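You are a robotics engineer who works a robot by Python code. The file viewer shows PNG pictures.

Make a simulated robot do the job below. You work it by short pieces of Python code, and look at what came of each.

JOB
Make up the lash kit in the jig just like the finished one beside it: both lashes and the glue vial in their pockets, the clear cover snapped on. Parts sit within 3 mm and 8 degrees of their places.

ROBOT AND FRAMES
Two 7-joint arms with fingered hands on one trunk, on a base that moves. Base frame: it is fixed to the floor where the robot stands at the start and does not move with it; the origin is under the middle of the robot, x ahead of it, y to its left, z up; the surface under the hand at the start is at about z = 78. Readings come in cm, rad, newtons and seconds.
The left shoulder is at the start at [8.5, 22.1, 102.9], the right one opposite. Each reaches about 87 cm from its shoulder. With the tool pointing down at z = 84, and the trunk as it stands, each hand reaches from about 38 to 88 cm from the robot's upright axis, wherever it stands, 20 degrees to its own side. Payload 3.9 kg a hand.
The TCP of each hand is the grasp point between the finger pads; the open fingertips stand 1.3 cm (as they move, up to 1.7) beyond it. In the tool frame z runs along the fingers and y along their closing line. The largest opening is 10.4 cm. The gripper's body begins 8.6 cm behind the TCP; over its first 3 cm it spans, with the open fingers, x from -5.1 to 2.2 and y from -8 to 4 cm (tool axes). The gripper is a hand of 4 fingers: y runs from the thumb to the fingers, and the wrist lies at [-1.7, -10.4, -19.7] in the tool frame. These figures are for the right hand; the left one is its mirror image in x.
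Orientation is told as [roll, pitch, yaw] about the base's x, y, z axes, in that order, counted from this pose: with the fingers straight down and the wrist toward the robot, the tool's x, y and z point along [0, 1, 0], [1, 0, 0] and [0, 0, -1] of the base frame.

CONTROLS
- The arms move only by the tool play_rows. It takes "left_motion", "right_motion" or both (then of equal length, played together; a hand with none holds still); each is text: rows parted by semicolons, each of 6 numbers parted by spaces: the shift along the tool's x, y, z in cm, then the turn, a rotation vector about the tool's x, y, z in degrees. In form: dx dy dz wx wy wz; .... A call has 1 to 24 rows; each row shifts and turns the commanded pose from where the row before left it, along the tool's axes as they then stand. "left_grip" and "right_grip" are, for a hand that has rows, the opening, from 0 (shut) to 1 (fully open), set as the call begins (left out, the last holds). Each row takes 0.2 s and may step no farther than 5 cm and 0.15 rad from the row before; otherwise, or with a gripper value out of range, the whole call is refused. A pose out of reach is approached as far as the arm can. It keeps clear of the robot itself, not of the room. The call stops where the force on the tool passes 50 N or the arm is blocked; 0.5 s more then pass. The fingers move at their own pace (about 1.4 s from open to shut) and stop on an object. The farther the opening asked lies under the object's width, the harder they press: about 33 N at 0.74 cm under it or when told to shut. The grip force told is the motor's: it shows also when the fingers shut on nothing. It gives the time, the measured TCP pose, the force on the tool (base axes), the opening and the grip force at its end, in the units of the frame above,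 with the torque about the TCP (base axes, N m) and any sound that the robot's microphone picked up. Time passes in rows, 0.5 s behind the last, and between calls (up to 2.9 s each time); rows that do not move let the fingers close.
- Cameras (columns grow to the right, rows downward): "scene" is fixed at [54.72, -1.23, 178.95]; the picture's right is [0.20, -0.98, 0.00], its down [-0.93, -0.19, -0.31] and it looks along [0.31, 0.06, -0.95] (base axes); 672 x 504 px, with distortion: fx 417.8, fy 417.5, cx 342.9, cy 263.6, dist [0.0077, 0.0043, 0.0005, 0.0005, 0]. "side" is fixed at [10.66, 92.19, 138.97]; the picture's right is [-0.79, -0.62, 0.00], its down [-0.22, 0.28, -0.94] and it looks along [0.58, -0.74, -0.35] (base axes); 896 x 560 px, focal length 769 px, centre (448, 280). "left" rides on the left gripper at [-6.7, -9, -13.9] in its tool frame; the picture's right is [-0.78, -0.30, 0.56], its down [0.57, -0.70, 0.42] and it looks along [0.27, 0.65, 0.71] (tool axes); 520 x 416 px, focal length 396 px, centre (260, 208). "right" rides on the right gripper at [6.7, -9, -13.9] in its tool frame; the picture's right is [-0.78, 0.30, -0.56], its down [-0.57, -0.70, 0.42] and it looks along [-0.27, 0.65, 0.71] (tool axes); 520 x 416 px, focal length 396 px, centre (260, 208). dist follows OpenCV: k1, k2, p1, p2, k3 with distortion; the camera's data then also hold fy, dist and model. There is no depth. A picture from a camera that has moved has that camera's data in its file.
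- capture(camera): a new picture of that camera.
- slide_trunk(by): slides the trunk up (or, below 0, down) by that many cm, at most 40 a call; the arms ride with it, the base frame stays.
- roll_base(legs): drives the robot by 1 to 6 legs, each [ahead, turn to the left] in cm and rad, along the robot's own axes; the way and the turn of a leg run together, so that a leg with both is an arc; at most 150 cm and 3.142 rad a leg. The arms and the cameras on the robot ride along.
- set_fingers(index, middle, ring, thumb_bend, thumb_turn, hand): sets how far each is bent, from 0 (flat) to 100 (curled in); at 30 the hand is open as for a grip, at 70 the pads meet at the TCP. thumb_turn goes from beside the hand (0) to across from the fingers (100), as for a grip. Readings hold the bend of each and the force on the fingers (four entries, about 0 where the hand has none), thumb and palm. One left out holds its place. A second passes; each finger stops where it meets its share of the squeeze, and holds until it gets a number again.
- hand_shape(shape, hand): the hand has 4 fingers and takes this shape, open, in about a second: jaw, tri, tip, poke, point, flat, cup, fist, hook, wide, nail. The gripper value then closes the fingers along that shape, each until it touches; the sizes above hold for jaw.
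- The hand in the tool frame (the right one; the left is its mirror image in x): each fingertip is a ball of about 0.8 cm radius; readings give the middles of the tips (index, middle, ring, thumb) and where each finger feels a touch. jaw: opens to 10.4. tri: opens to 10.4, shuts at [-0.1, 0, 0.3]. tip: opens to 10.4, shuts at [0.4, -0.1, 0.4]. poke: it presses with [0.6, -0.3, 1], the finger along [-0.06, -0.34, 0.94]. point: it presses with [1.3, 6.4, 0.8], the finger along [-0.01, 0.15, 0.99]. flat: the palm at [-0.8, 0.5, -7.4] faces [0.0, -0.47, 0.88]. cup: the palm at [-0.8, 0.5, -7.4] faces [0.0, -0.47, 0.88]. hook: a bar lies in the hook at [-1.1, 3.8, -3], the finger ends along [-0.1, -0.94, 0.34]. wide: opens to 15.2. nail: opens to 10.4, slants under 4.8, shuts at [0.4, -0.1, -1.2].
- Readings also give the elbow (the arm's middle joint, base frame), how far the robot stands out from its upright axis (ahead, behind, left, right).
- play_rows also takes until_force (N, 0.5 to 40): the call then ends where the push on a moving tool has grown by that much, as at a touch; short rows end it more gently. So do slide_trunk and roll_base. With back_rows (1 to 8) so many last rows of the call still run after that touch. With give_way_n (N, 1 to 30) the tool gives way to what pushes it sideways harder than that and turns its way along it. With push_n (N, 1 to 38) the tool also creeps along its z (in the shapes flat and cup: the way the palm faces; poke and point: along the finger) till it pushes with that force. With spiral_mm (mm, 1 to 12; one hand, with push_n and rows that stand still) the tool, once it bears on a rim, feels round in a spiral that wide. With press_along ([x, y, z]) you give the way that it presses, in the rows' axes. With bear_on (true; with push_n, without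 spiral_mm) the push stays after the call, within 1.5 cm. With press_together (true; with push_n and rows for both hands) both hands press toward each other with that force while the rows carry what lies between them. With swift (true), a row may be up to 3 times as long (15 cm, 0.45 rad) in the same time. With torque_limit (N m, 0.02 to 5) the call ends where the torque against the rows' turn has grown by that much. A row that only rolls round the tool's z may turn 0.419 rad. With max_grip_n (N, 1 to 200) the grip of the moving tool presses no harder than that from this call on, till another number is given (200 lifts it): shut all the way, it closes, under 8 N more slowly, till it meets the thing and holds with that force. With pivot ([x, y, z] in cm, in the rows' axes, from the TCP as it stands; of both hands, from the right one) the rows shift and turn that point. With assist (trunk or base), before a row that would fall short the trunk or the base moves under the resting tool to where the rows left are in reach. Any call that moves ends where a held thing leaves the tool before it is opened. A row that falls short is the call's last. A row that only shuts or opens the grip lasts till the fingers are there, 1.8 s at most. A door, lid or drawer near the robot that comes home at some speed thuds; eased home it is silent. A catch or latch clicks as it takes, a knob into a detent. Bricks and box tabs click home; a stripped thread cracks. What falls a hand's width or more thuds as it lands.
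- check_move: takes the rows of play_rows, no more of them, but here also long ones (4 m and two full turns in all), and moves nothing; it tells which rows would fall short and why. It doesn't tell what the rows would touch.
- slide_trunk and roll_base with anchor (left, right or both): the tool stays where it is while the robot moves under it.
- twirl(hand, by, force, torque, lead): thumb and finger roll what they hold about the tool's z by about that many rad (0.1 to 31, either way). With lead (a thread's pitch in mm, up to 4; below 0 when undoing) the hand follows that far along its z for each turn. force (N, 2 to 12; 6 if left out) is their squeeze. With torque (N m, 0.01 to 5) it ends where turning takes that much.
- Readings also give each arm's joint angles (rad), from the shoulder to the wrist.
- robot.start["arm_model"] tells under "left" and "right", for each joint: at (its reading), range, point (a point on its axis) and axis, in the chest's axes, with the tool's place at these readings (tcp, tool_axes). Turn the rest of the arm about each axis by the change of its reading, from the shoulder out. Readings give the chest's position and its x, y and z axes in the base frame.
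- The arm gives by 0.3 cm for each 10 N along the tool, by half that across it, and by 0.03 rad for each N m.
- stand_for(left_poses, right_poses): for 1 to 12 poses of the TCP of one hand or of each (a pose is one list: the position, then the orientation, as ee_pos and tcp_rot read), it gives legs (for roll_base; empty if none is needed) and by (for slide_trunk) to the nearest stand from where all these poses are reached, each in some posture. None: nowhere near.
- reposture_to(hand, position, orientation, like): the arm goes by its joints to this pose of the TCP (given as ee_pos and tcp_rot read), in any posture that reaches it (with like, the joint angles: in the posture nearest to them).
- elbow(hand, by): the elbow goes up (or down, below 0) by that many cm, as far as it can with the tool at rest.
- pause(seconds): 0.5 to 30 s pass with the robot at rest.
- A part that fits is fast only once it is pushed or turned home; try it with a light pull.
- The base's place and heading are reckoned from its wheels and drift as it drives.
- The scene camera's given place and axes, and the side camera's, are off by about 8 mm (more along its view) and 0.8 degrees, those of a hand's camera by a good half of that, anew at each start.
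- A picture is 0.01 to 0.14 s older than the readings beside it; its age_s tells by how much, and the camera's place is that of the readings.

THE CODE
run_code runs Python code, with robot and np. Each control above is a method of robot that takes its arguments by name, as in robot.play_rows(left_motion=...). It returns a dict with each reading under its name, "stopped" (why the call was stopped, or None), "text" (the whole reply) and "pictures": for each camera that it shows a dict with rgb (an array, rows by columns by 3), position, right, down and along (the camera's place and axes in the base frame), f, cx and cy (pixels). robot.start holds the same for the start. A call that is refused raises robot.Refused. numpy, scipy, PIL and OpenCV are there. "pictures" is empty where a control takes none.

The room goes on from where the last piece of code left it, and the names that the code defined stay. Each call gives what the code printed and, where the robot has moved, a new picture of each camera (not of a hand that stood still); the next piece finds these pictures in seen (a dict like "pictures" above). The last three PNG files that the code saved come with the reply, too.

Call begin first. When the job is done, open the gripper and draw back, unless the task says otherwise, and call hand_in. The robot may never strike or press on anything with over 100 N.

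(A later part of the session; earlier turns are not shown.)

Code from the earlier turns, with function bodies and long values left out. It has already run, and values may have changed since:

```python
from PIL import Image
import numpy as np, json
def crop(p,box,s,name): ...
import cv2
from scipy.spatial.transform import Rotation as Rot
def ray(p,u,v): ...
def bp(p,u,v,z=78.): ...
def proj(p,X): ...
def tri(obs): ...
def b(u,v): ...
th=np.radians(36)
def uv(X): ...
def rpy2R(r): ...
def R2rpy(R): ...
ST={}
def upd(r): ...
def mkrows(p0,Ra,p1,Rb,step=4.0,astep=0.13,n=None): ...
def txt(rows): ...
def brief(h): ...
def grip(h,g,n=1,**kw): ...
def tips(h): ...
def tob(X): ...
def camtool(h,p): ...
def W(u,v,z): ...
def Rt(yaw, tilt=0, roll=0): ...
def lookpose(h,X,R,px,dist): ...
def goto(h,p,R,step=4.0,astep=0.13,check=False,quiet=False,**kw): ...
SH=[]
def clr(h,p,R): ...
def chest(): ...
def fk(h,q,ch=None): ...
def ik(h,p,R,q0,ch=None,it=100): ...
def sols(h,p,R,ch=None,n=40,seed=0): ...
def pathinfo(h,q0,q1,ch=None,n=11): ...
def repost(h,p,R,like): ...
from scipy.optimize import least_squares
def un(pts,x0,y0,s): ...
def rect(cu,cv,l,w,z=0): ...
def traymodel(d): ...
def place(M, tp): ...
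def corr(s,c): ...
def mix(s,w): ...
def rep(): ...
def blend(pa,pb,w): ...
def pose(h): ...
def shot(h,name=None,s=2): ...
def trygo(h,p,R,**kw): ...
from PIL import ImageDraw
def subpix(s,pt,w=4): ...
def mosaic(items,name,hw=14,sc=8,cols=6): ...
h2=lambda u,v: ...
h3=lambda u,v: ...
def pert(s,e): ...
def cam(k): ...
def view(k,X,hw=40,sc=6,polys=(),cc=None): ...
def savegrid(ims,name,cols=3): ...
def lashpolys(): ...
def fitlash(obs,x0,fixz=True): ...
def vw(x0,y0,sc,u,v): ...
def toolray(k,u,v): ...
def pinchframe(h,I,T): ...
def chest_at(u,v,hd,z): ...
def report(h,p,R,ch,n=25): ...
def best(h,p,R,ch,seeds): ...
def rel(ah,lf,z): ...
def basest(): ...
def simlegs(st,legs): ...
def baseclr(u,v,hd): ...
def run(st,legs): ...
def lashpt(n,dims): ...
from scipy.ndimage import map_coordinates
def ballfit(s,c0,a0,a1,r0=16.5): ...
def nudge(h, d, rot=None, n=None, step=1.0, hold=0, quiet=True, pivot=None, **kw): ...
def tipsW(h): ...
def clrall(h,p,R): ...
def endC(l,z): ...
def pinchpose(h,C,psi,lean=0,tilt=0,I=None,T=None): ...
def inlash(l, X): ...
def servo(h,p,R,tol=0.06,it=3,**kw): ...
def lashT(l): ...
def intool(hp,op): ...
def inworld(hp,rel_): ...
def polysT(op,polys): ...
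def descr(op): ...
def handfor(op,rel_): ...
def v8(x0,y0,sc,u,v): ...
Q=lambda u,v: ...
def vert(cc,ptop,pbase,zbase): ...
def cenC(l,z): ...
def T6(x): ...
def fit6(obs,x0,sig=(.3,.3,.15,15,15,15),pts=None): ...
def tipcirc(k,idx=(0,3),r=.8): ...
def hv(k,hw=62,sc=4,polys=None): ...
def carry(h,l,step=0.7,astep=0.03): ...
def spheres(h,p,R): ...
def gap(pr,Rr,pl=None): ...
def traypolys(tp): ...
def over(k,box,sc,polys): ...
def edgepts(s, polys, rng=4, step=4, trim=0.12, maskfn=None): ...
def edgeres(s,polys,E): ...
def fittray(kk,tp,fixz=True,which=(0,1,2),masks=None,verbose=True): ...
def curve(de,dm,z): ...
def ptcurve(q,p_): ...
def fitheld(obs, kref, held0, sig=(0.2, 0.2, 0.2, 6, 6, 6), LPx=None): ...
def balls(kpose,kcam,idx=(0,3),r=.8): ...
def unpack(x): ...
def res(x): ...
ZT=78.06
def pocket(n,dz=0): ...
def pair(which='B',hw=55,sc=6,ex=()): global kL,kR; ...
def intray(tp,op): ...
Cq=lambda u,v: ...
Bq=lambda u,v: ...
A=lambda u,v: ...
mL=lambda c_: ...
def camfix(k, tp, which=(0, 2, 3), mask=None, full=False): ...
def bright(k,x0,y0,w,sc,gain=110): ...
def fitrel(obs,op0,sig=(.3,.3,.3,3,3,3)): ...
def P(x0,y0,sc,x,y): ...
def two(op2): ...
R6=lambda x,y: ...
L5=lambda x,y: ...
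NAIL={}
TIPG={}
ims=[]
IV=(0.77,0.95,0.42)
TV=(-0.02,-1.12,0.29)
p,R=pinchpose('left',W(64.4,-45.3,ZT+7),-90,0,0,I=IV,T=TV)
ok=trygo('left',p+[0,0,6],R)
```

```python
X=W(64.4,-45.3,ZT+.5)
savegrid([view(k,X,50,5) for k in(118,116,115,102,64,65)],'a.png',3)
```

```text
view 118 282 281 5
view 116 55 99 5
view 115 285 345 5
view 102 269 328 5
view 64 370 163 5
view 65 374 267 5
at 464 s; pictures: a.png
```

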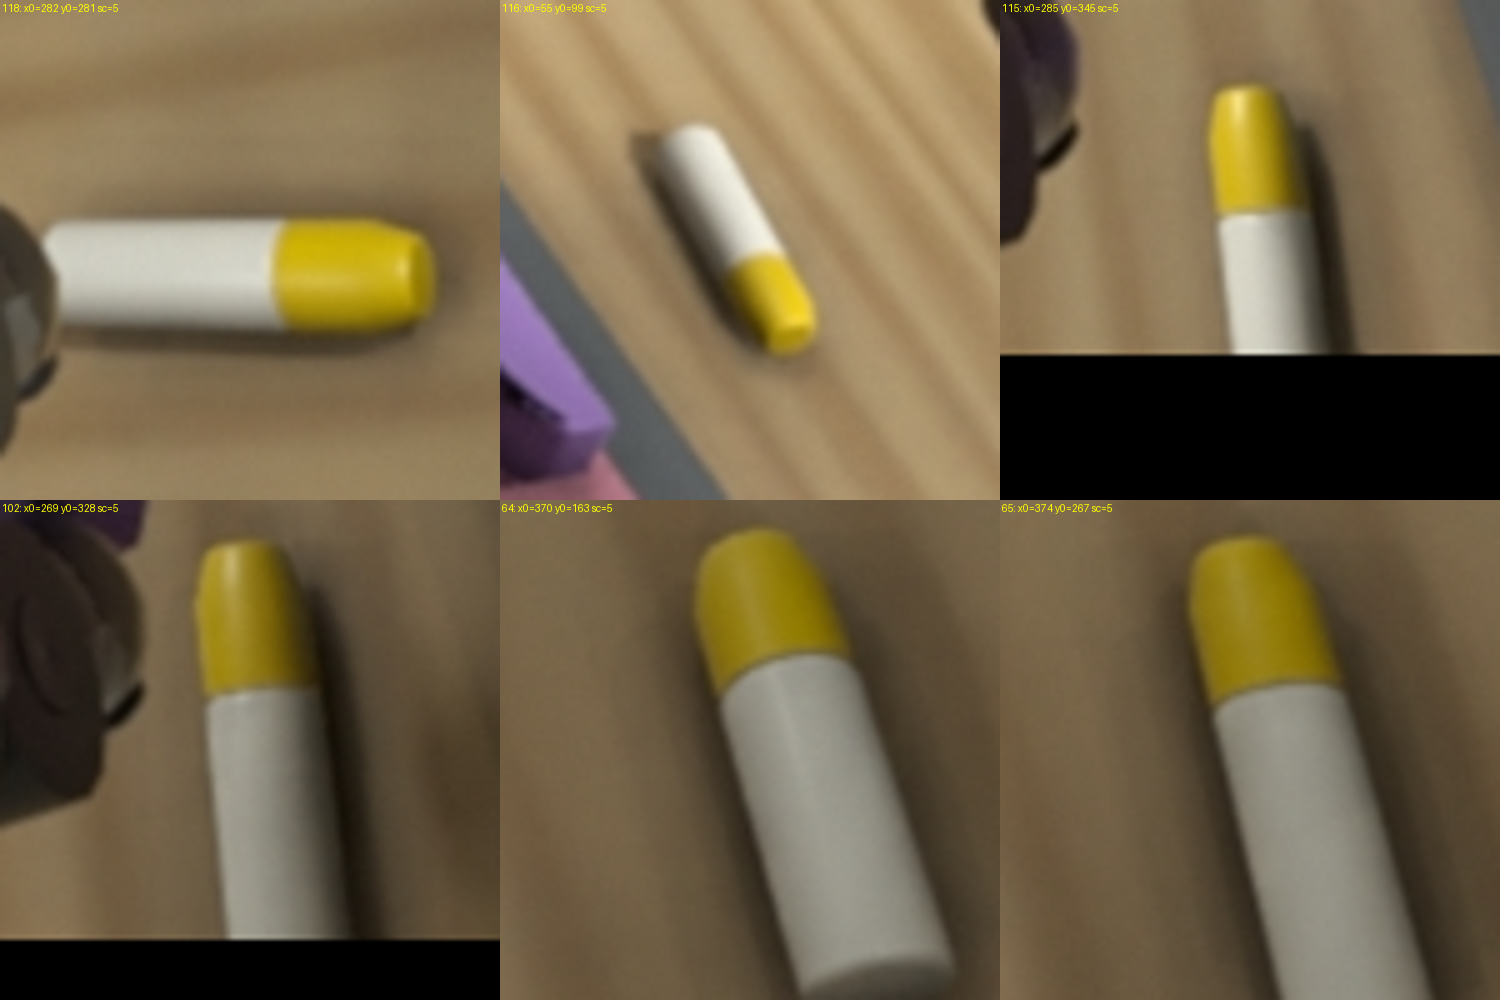

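```python
from scipy.spatial import ConvexHull
VD=np.array([4.1,0.5,1.4,0.6,0.37])  # length, radius, cap length, taper length, tip radius ; x axis points to the cap
ang=np.linspace(0,2*np.pi,49)[:-1]
def circ(x,r): return np.c_[np.full(48,x),r*np.cos(ang),r*np.sin(ang)]
def vialpts(D): L,r,lc,lt,rt=D; return np.vstack([circ(-L/2,r-.04),circ(-L/2+.04,r),circ(L/2-lt,r),circ(L/2-.05,rt),circ(L/2,rt-.05)])
def vialcurves(c,op,D=None):
    D=VD if D is None else D
    q=proj(c,op[0]+vialpts(D)@op[1].T); H=q[ConvexHull(q).vertices]; H=np.vstack([H,H[:1]])
    Cc=circ(D[0]/2-D[2],D[1]); Xw=op[0]+Cc@op[1].T; nrm=(Cc*[0,1,1])@op[1].T/D[1]; dv=c['position']-Xw; dv/=np.linalg.norm(dv,axis=1)[:,None]
    vis=(nrm*dv).sum(1); i0=vis.argmax(); idx=(i0+np.arange(-9,10))%48
    return H,proj(c,Xw[idx])
def resample(Cv,step):
    s=np.r_[0,np.cumsum(np.linalg.norm(np.diff(Cv,axis=0),axis=1))]; t=np.arange(step/2,s[-1],step); f=lambda t:np.c_[np.interp(t,s,Cv[:,0]),np.interp(t,s,Cv[:,1])]
    d=f(t+.7)-f(t-.7); d/=np.linalg.norm(d,axis=1)[:,None]; return f(t),np.c_[-d[:,1],d[:,0]]
def findedges(c,Cv,rng,step=2.5,mask=None,thr=3):
    img=cv2.GaussianBlur(np.asarray(c['rgb']).astype(np.float32),(0,0),0.6); out=[]
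    for p_,n_ in zip(*resample(Cv,step)):
        if not(rng+2<p_[0]<img.shape[1]-rng-3 and rng+2<p_[1]<img.shape[0]-rng-3): continue
        if mask is not None and not mask(p_): continue
        rr=np.arange(-rng,rng+.01,.2); pts=p_+rr[:,None]*n_
        v=np.stack([map_coordinates(img[...,ch],[pts[:,1],pts[:,0]],order=3,prefilter=False) for ch in range(3)],1)
        g=np.linalg.norm(np.gradient(v,axis=0),axis=1)/.2; i=g.argmax()
        if 0<i<len(rr)-1 and g[i]>thr: out.append(p_+rr[i]*n_)
    return out
def sdist(Cv,pts):
    if len(pts)==0: return np.zeros(0)
    pts=np.array(pts); a=Cv[:-1]; d=Cv[1:]-a; L2=(d*d).sum(1)+1e-12
    t=np.clip(((pts[:,None]-a)*d).sum(2)/L2,0,1); e=pts[:,None]-(a+t[...,None]*d); dist=np.linalg.norm(e,axis=2); j=dist.argmin(1); ii=np.arange(len(pts))
    return dist[ii,j]*np.sign(d[j,0]*e[ii,j,1]-d[j,1]*e[ii,j,0])
def vialT(l,pitch=0): return W(*l[:3]),Rot.from_euler('yz',[np.radians(pitch),th+np.radians(l[3])]).as_matrix()
def vview(c,op,hw=50,sc=5,D=None,polys=(),E=()):
    c_=proj(c,op[0])[0]; x0,y0=int(c_[0])-hw,int(c_[1])-hw
    im=Image.fromarray(np.asarray(c['rgb']).astype(np.uint8)).crop((x0,y0,x0+2*hw,y0+2*hw)).resize((2*hw*sc,2*hw*sc),Image.BICUBIC); d=ImageDraw.Draw(im)
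    for q in list(vialcurves(c,op,D))+[proj(c,P_) for P_ in polys]: d.line([tuple(a_) for a_ in (q-[x0,y0]+.5)*sc],fill=(255,0,0))
    for e in E: e=(e-[x0,y0]+.5)*sc; d.ellipse((e[0]-1,e[1]-1,e[0]+1,e[1]+1),fill=(0,0,255))
    d.text((2,2),'x0=%d y0=%d sc=%d'%(x0,y0,sc),fill=(255,255,0)); return np.array(im)
# start values from hand-picked ends
e1=bp(cam(118),P(282,281,5,421,275),ZT+.5); e2=bp(cam(64),P(370,163,5,875-500,985-500),ZT+.5); print(uv(e1),uv(e2))
```

```text
Traceback (most recent call last):
  File "code116", line 38, in <module>
    e1=bp(cam(118),P(282,281,5,421,275),ZT+.5); e2=bp(cam(64),P(370,163,5,875-500,985-500),ZT+.5); print(uv(e1),uv(e2))
  File "code2", line 13, in bp
    o,d=ray(p,u,v); return o+d*(z-o[2])/d[2]
        ~~~^^^^^^^
  File "code2", line 10, in ray
    d=np.array(p['right'])*x+np.array(p['down'])*y+np.array(p['along'])
      ~~~~~~~~~~~~~~~~~~~~^~
ValueError: operands could not be broadcast together with shapes (3,) (2,)
at 464 s; pictures: none, as the robot has not moved
```

```python
e1=bp(cam(118),*P(282,281,5,421,275),ZT+.5); e2=bp(cam(64),*P(370,163,5,875-500,985-500),ZT+.5); print(uv(e1),uv(e2))
d=uv(e1)-uv(e2); l0=np.r_[(uv(e1)+uv(e2))[:2]/2,ZT+.5,np.degrees(np.arctan2(d[1],d[0]))]; print(l0,np.linalg.norm(d))
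ks=[118,116,102,64,65,115]; MS={118:lambda p:p[0]>297}
def shiftcam(c,s): c=dict(c); c['cx']=c['cx']+s[0]; c['cy']=c['cy']+s[1]; return c
x=np.r_[l0[[0,1,3]],VD,np.zeros(2*len(ks))]; CC={k:cam(k) for k in ks}
def unpack(x): return vialT([x[0],x[1],ZT+x[4],x[2]]),x[3:8],{k:shiftcam(CC[k],x[8+2*i:10+2*i]) for i,k in enumerate(ks)}
for rng in(5,3,2,1.5):
    op,D,cs=unpack(x); E={k:[findedges(cs[k],Cv,rng,mask=MS.get(k)) for Cv in vialcurves(cs[k],op,D)] for k in ks}
    def r(x):
        op,D,cs=unpack(x); o=[]
        for k in ks:
            for Cv,e in zip(vialcurves(cs[k],op,D),E[k]): o.append(sdist(Cv,e))
        return np.r_[np.concatenate(o),x[8:]*0.5]
    f=least_squares(r,x,loss='soft_l1',f_scale=.4,diff_step=None,x_scale=np.r_[.05,.05,1,[.05]*5,[1]*(2*len(ks))]); x=f.x; print(x[:8],x[8:],np.sqrt(np.mean(f.fun**2)))
op,D,cs=unpack(x); savegrid([vview(cs[k],op,D=D,E=E[k][0]+E[k][1]) for k in ks],'a.png',3)
```

```text
[ 62.62 -44.86  78.56] [ 66.64 -45.28  78.56]
[ 64.63 -45.07  78.56 174.1 ] 4.049127065120048
[ 64.69 -45.05 172.06   4.1    0.54   1.42   0.68   0.4 ] [ 1.36 -1.9   1.15 -0.37 -1.72 -2.06  1.71 -2.1   0.37 -0.49 -0.94 -0.23] 1.2481684764389636
[ 64.71 -45.06 171.96   4.12   0.54   1.42   0.6    0.4 ] [ 1.72 -1.9   1.49  0.13 -1.68 -2.41  1.54 -2.63  0.27 -0.81 -0.67 -0.57] 0.5543888686323253
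[ 64.71 -45.06 171.92   4.12   0.54   1.42   0.58   0.4 ] [ 1.68 -1.87  1.4   0.12 -1.62 -2.39  1.58 -2.61  0.34 -0.64 -0.56 -0.59] 0.38593718284690165
[ 64.72 -45.06 171.93   4.13   0.54   1.42   0.58   0.4 ] [ 1.69 -1.79  1.4   0.12 -1.56 -2.45  1.68 -2.76  0.46 -0.56 -0.55 -0.7 ] 0.36735375336101905
at 464 s; pictures: a.png
```

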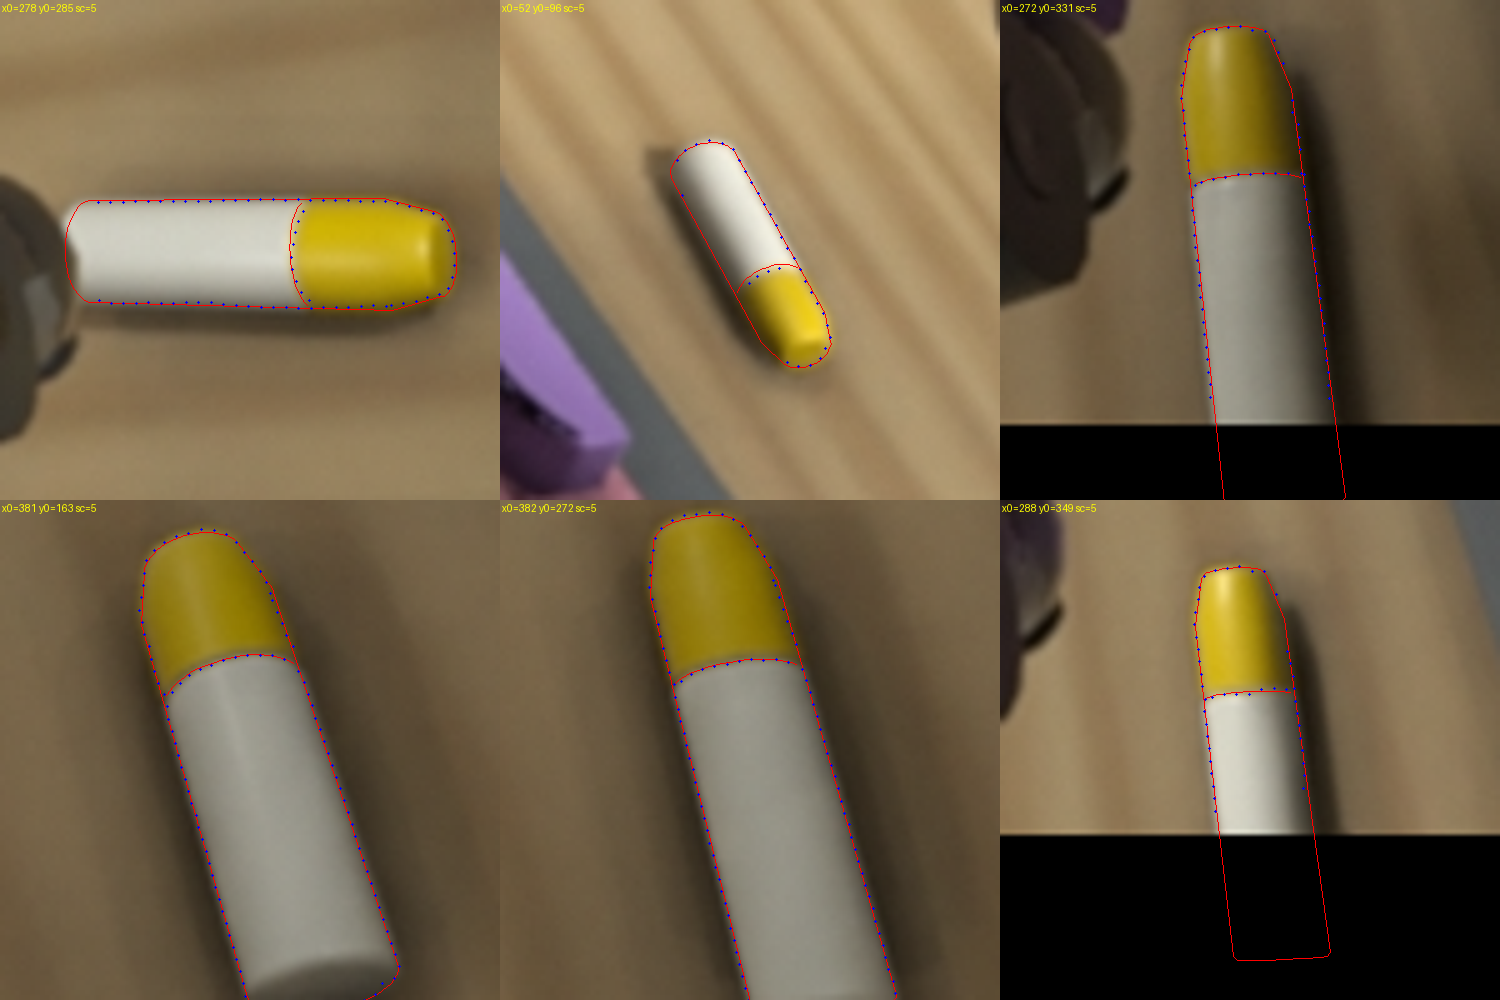

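```python
VD=np.array([4.14,0.54,1.41,0.58,0.40]); VL=np.array([64.70,-45.06,ZT+.54,171.9])
def fitvial(cs,l,free=(0,1,3),masks=None,rngs=(5,3,2,1.5),pitch=0,prior=None):
    x0=np.r_[l,pitch].astype(float); fr=list(free); x=x0[fr]
    def mk(x): y=x0.copy(); y[fr]=x; return vialT(y[:4],y[4])
    for rng in rngs:
        E=[[findedges(c,Cv,rng,mask=(masks or {}).get(i)) for Cv in vialcurves(c,mk(x))] for i,c in enumerate(cs)]
        r=lambda x:np.r_[np.concatenate([sdist(Cv,e) for c,Ee in zip(cs,E) for Cv,e in zip(vialcurves(c,mk(x)),Ee)]),(x-x0[fr])/np.array(prior or[1,1,1,20,20])[fr]]
        f=least_squares(r,x,loss='soft_l1',f_scale=.4,x_scale=np.array([.05,.05,.05,1,1])[fr]); x=f.x
    y=x0.copy(); y[fr]=x; print('vial',y,'n',len(f.fun),'rms %.2f'%np.sqrt(np.mean(f.fun**2))); return y,E
def vpinch(l,z): return pinchpose('left',W(l[0],l[1],z),l[3]+90-360,0,0,I=IV,T=TV)
p,R=vpinch(VL,ZT+2.6); trygo('left',p,R,step=1.5); print(tipsW('left'))
shot('left','a.png'); k=len(SH)-1
Image.fromarray(vview(cam(k),vialT(VL),70,7)).save('b.png')
```

```text
left pos [79.18  1.78 80.88] uv [ 65.1  -45.1   80.88] rpy° [ -0.97  -2.98 -40.91] F [0.5, 0.3, 0.0] w 2.02 g 0.1 elb uv [ 64.87   0.02 109.03] stop None
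[[ 64.76 -46.93  80.68]
 [ 66.09 -44.35  85.47]
 [ 67.91 -43.49  86.2 ]
 [ 64.72 -43.32  80.57]]
shot 119
at 466 s; pictures: scene, left, side, a.png, b.png
```

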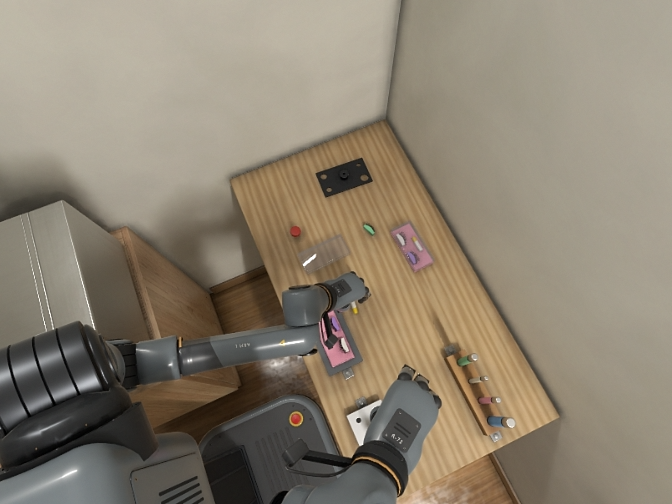

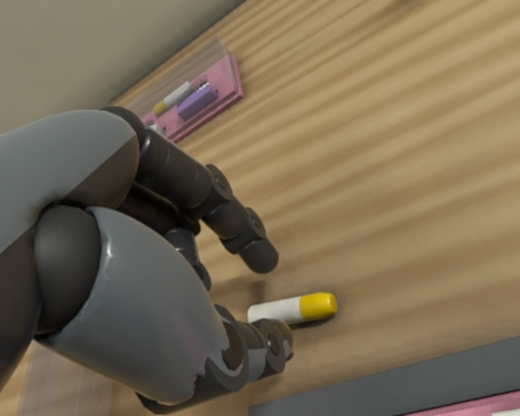

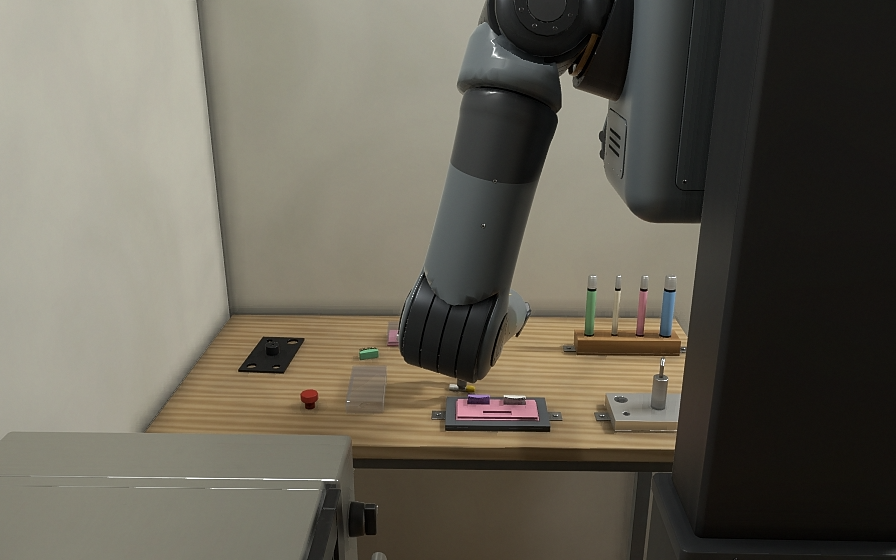

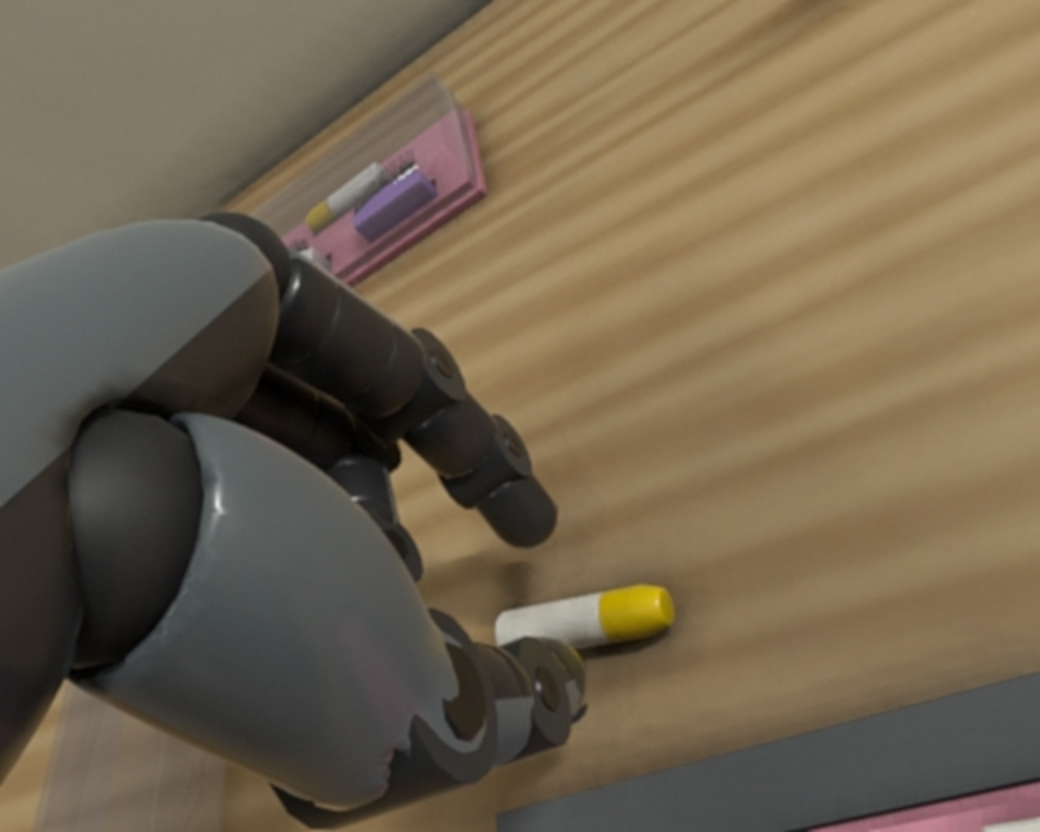

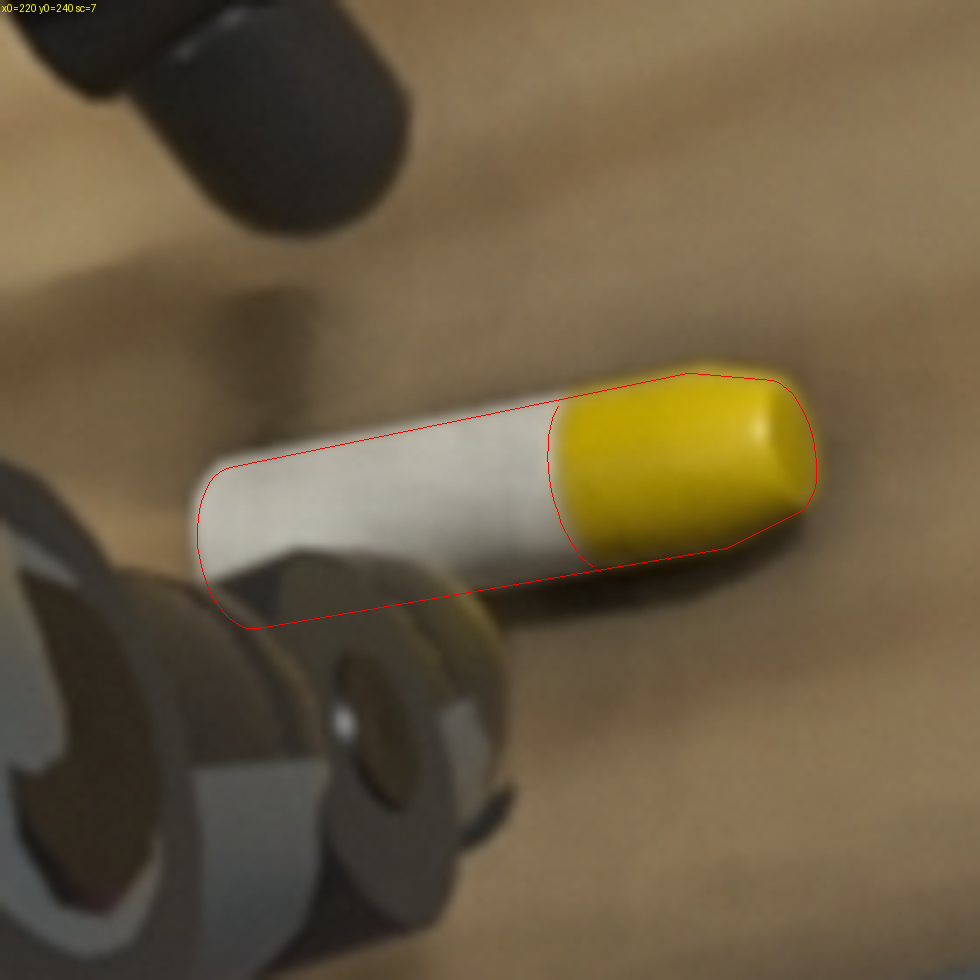

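```python
p,R=vpinch(VL+[0,-0.05,0,0],ZT+1.45); trygo('left',p,R,step=0.4)
r=nudge('left',(0,0,-0.7),step=0.04,until_force=1.5); brief('left'); print(tipsW('left'),ST['left_finger forces'],ST['left_touch'])
shot('left'); k=len(SH)-1
Image.fromarray(vview(cam(k),vialT(VL),70,7)).save('b.png')
```

```text
left pos [78.99  1.81 79.87] uv [ 64.97 -44.96  79.87] rpy° [ -1.38  -3.27 -41.25] F [0.1, 0.4, 0.3] w 2.02 g 0.1 elb uv [ 64.82   0.16 109.12] stop None
left pos [79.    1.72 79.56] uv [ 64.92 -45.04  79.56] rpy° [ -1.38  -3.27 -41.25] F [-0.1, -0.1, 0.6] w 2.03 g 0.0 elb uv [ 64.29  -0.61 108.68] stop stopped in row 17 (left hand): the force on the tool changed by as much as was asked; the commanded pose now lies on the row's line, as far along as the tool got
[[ 64.57 -46.93  79.28]
 [ 65.94 -44.32  84.05]
 [ 67.77 -43.46  84.76]
 [ 64.55 -43.31  79.14]] [0.0, 0.0, 0.0, 0.0, 0.6, 0.0] [None, None, None, [-0.3, -2.3, 1.27]]
shot 120
at 472 s; pictures: scene, left, side, b.png
```

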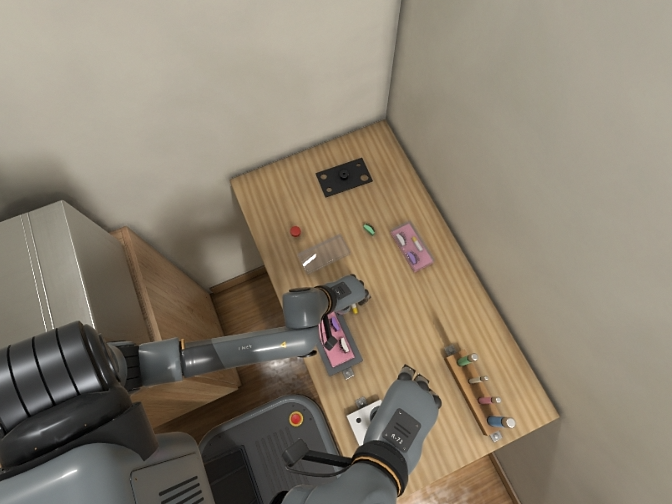

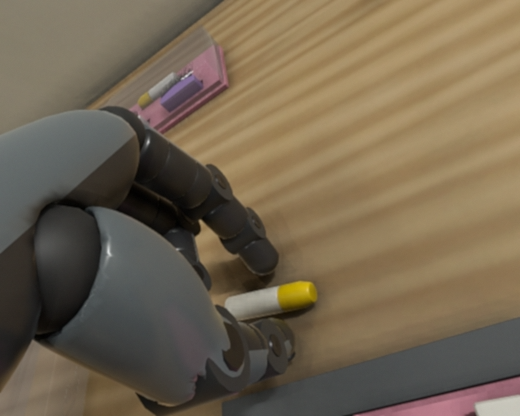

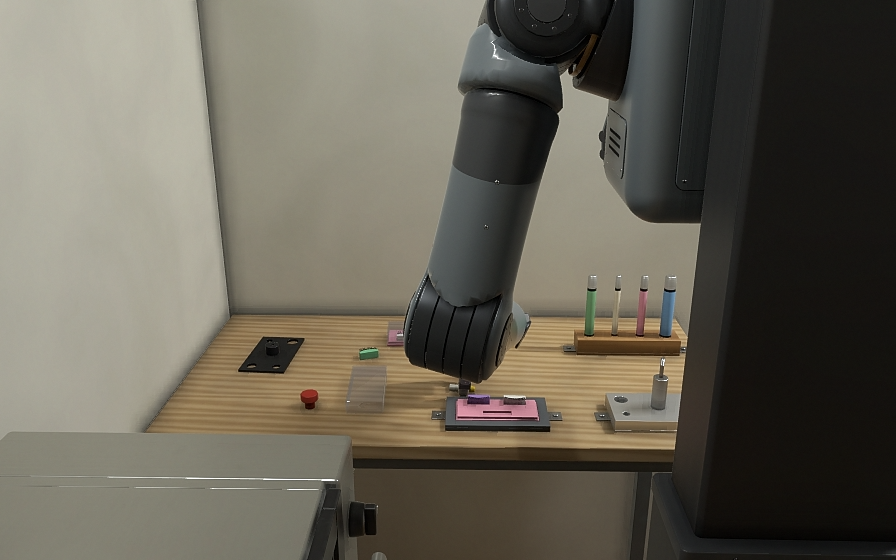

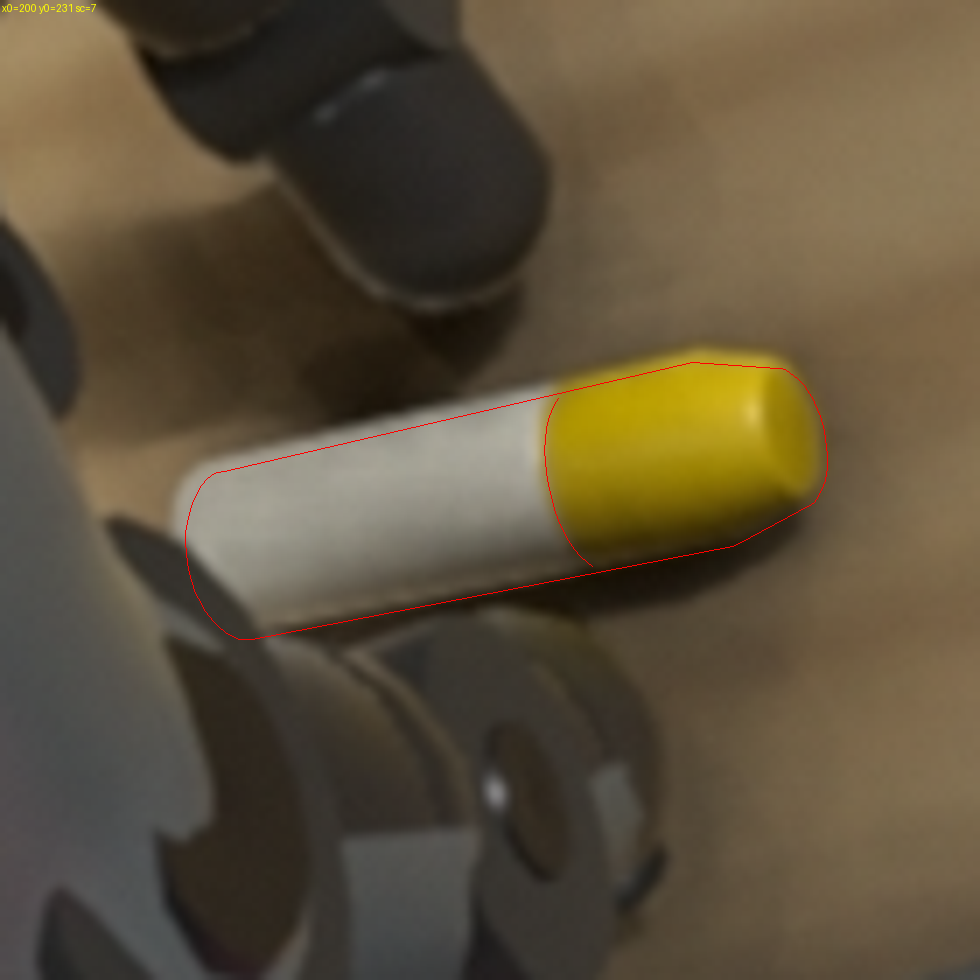

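```python
nudge('left',(0,0,0.12),n=1)
grip('left',0.145,2)
tw=tipsW('left'); piv=W(*tw[3]); ax=np.array([np.cos(np.radians(-8.1)),np.sin(np.radians(-8.1)),0])
nudge('left',(0.08,-0.08,0),rot=ax*5,pivot=W(*((tw[0]+tw[3])/2*[1,1,0]+[0,0,tw[3][2]]))*0+piv,n=4,hold=1); print(tipsW('left'))
r=nudge('left',(0,0,-0.5),step=0.04,until_force=2); brief('left'); print(tipsW('left'),ST['left_finger forces'],ST['left_touch'])
shot('left'); k=len(SH)-1
Image.fromarray(vview(cam(k),vialT(VL),70,7)).save('b.png')
```

```text
[[ 64.55 -46.83  78.97]
 [ 65.98 -44.78  84.07]
 [ 67.72 -44.05  84.82]
 [ 64.66 -43.56  79.21]]
left pos [79.16  1.61 79.35] uv [ 64.99 -45.23  79.35] rpy° [  0.46   1.26 -41.25] F [-0.7, 1.4, 1.1] w 1.51 g 0.1 elb uv [ 65.32  -1.69 108.7 ] stop stopped in row 4 (left hand): the force on the tool changed by as much as was asked; the commanded pose now lies on the row's line, as far along as the tool got
[[ 64.65 -46.83  78.92]
 [ 66.07 -44.77  84.01]
 [ 67.81 -44.05  84.76]
 [ 64.75 -43.56  79.15]] [1.4, 0.0, 0.1, 0.0, 0.0, 0.0] [[-1.21, 1.55, 1.35], None, None, None]
shot 121
at 477 s; pictures: scene, left, side, b.png
```

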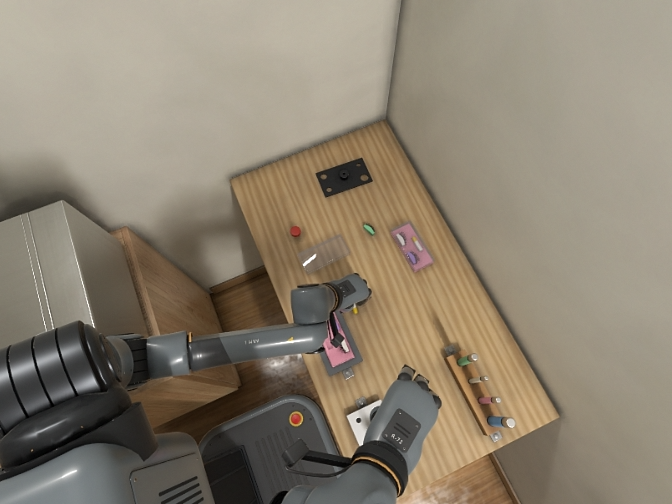

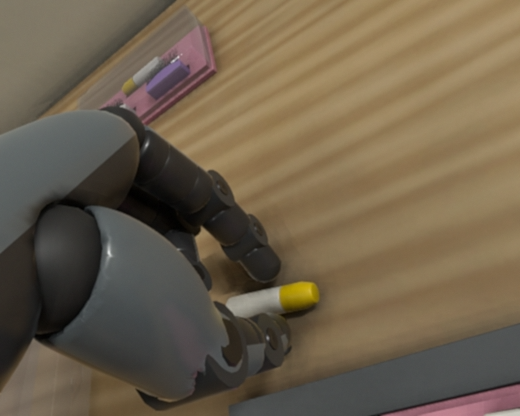

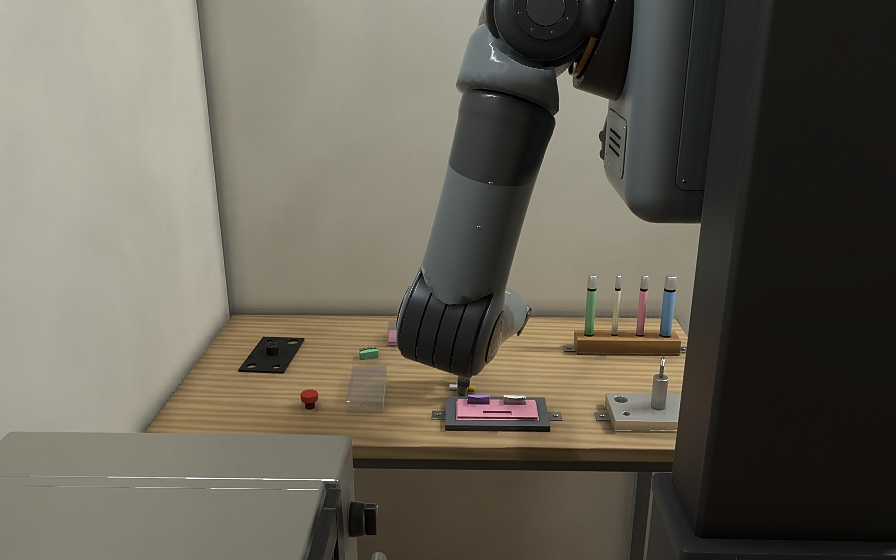

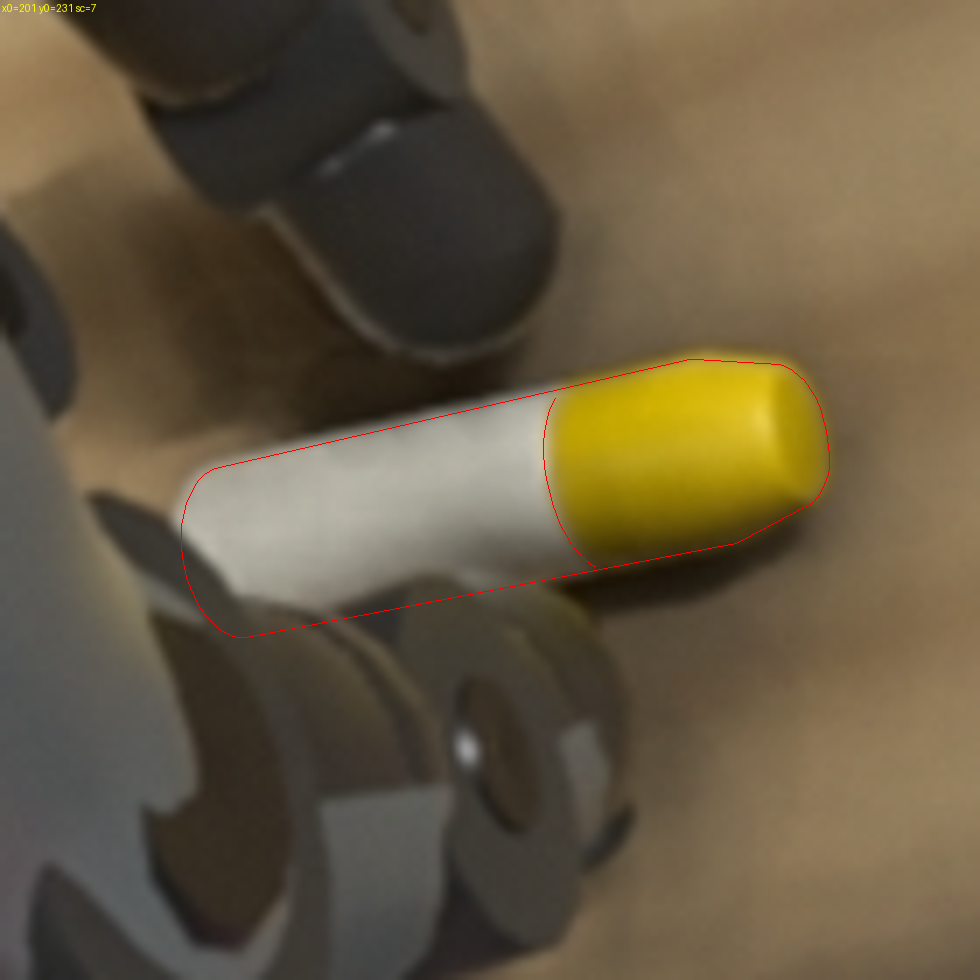

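```python
r=grip('left',0.0,4,max_grip_n=2.5); brief('left'); print(tipsW('left'),ST['left_finger forces'],ST['left_touch'],ST['left_fingertips'])
shot('left'); k=len(SH)-1; print(tipsW('left'),ST['left_finger forces'],ST['left_touch'],ST['left_width'])
Image.fromarray(vview(cam(k),vialT(VL),70,7)).save('b.png')
```

```text
left pos [79.1   1.68 79.37] uv [ 64.98 -45.13  79.37] rpy° [  0.46   1.38 -41.25] F [0.1, 0.4, 0.4] w 0.78 g 2.4 elb uv [ 65.32  -1.69 108.7 ] stop None
[[ 64.66 -46.26  78.88]
 [ 66.06 -44.85  84.41]
 [ 67.85 -44.06  85.09]
 [ 64.81 -43.91  79.05]] [1.7, 0.0, 0.0, 0.0, 2.1, 0.0] [[-0.54, 0.27, 0.65], None, None, [-0.21, -0.7, 0.6]] [[-0.67, 0.93, 0.45], [1.05, -0.27, -5.04], [2.98, -0.66, -5.7], [-0.01, -1.33, 0.34]]
shot 122
[[ 64.67 -46.27  78.87]
 [ 66.06 -44.86  84.41]
 [ 67.86 -44.07  85.09]
 [ 64.81 -43.93  79.04]] [1.8, 0.0, 0.0, 0.1, 2.0, 0.1] [[-0.5, 0.3, 0.57], None, None, [-0.19, -0.74, 0.56]] 0.78
at 478 s; pictures: scene, left, side, b.png
```

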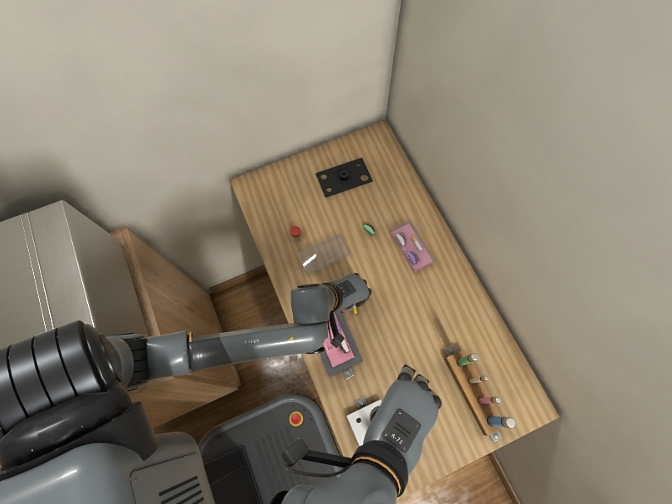

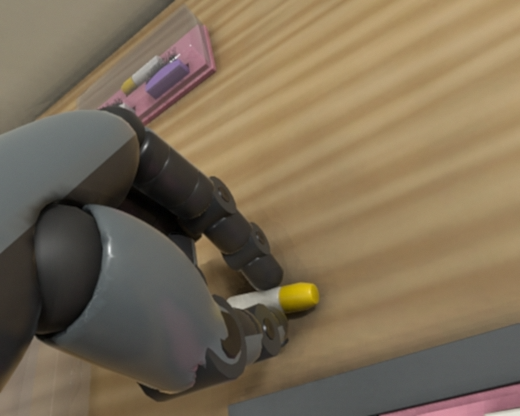

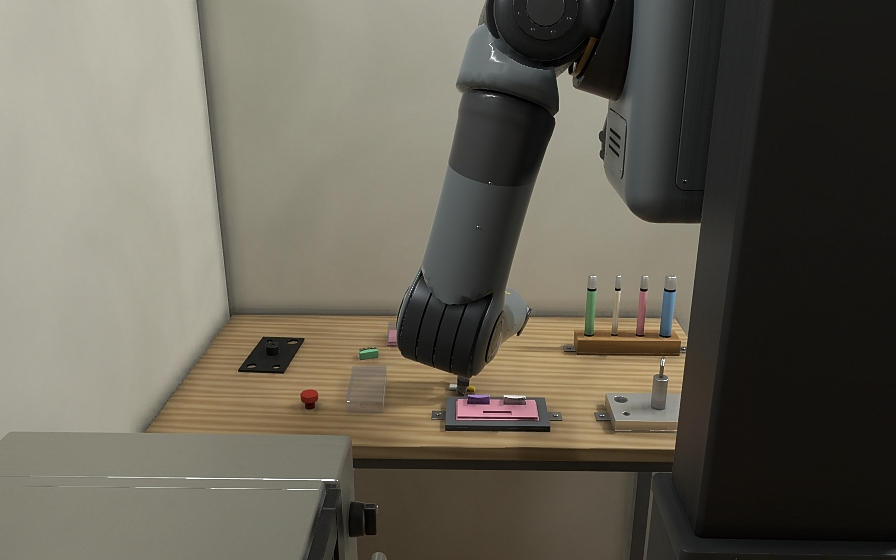

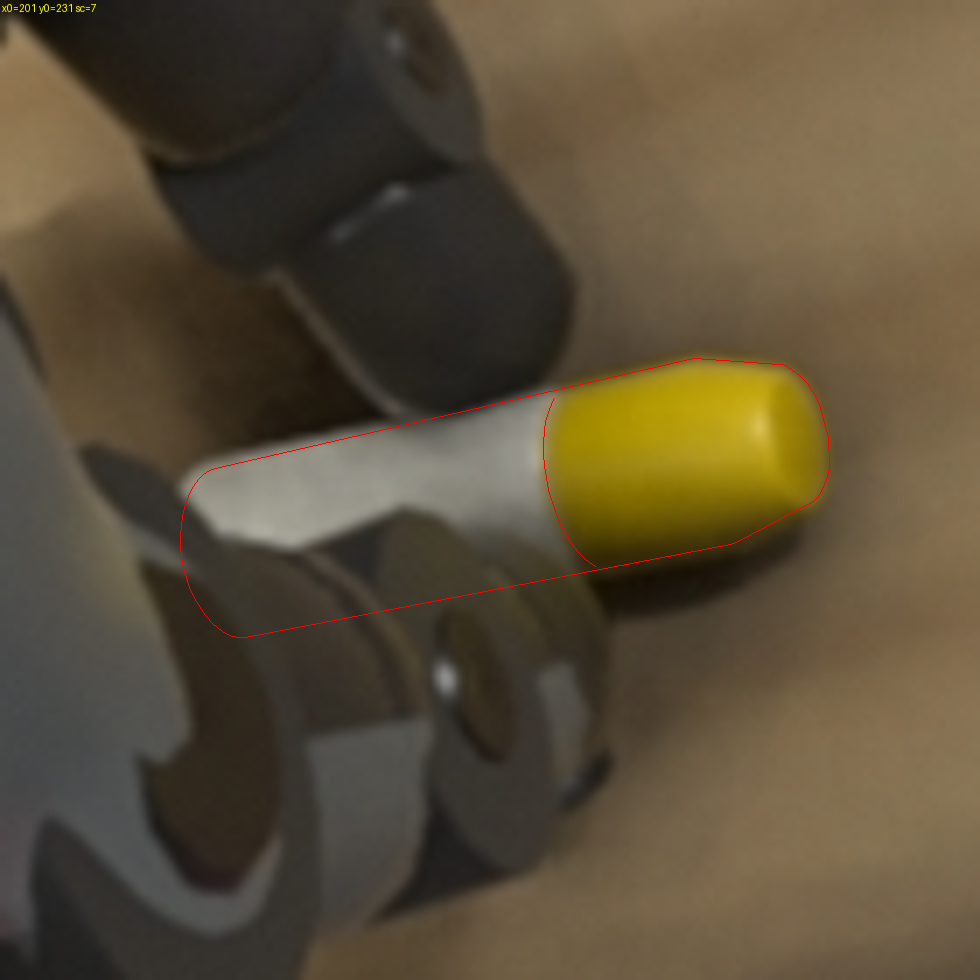

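```python
mV=lambda p: p[0]>291 or (p[1]<301 and 232<p[0]<255) or (277<p[0]<285 and p[1]<308)
y,E=fitvial([cam(k)],VL,masks={0:mV}); HV=intool(SH[k]['pose'],vialT(y[:4])); kV0=k
nudge('left',(0,0,1.0),step=0.2,hold=1); print(ST['left_finger forces'],ST['left_touch'],ST['left_width'],ST['stopped'])
shot('left'); k=len(SH)-1; print(ST['left_finger forces'],ST['left_touch'],ST['left_width'])
savegrid([vview(cam(kk),inworld(SH[kk]['pose'],HV),60,5) for kk in(kV0,k)],'b.png',2)
```

```text
vial [ 64.71 -45.08  78.6  170.58   0.  ] n 51 rms 0.43
[1.8, 0.0, 0.0, 0.0, 1.7, 0.0] [[-0.46, 0.21, 0.6], None, None, [-0.21, -0.76, 0.66]] 0.78 None
shot 123
[1.8, 0.0, 0.0, 0.0, 1.8, 0.0] [[-0.53, 0.29, 0.62], None, None, [-0.26, -0.69, 0.59]] 0.78
at 480 s; pictures: scene, left, side, b.png
```

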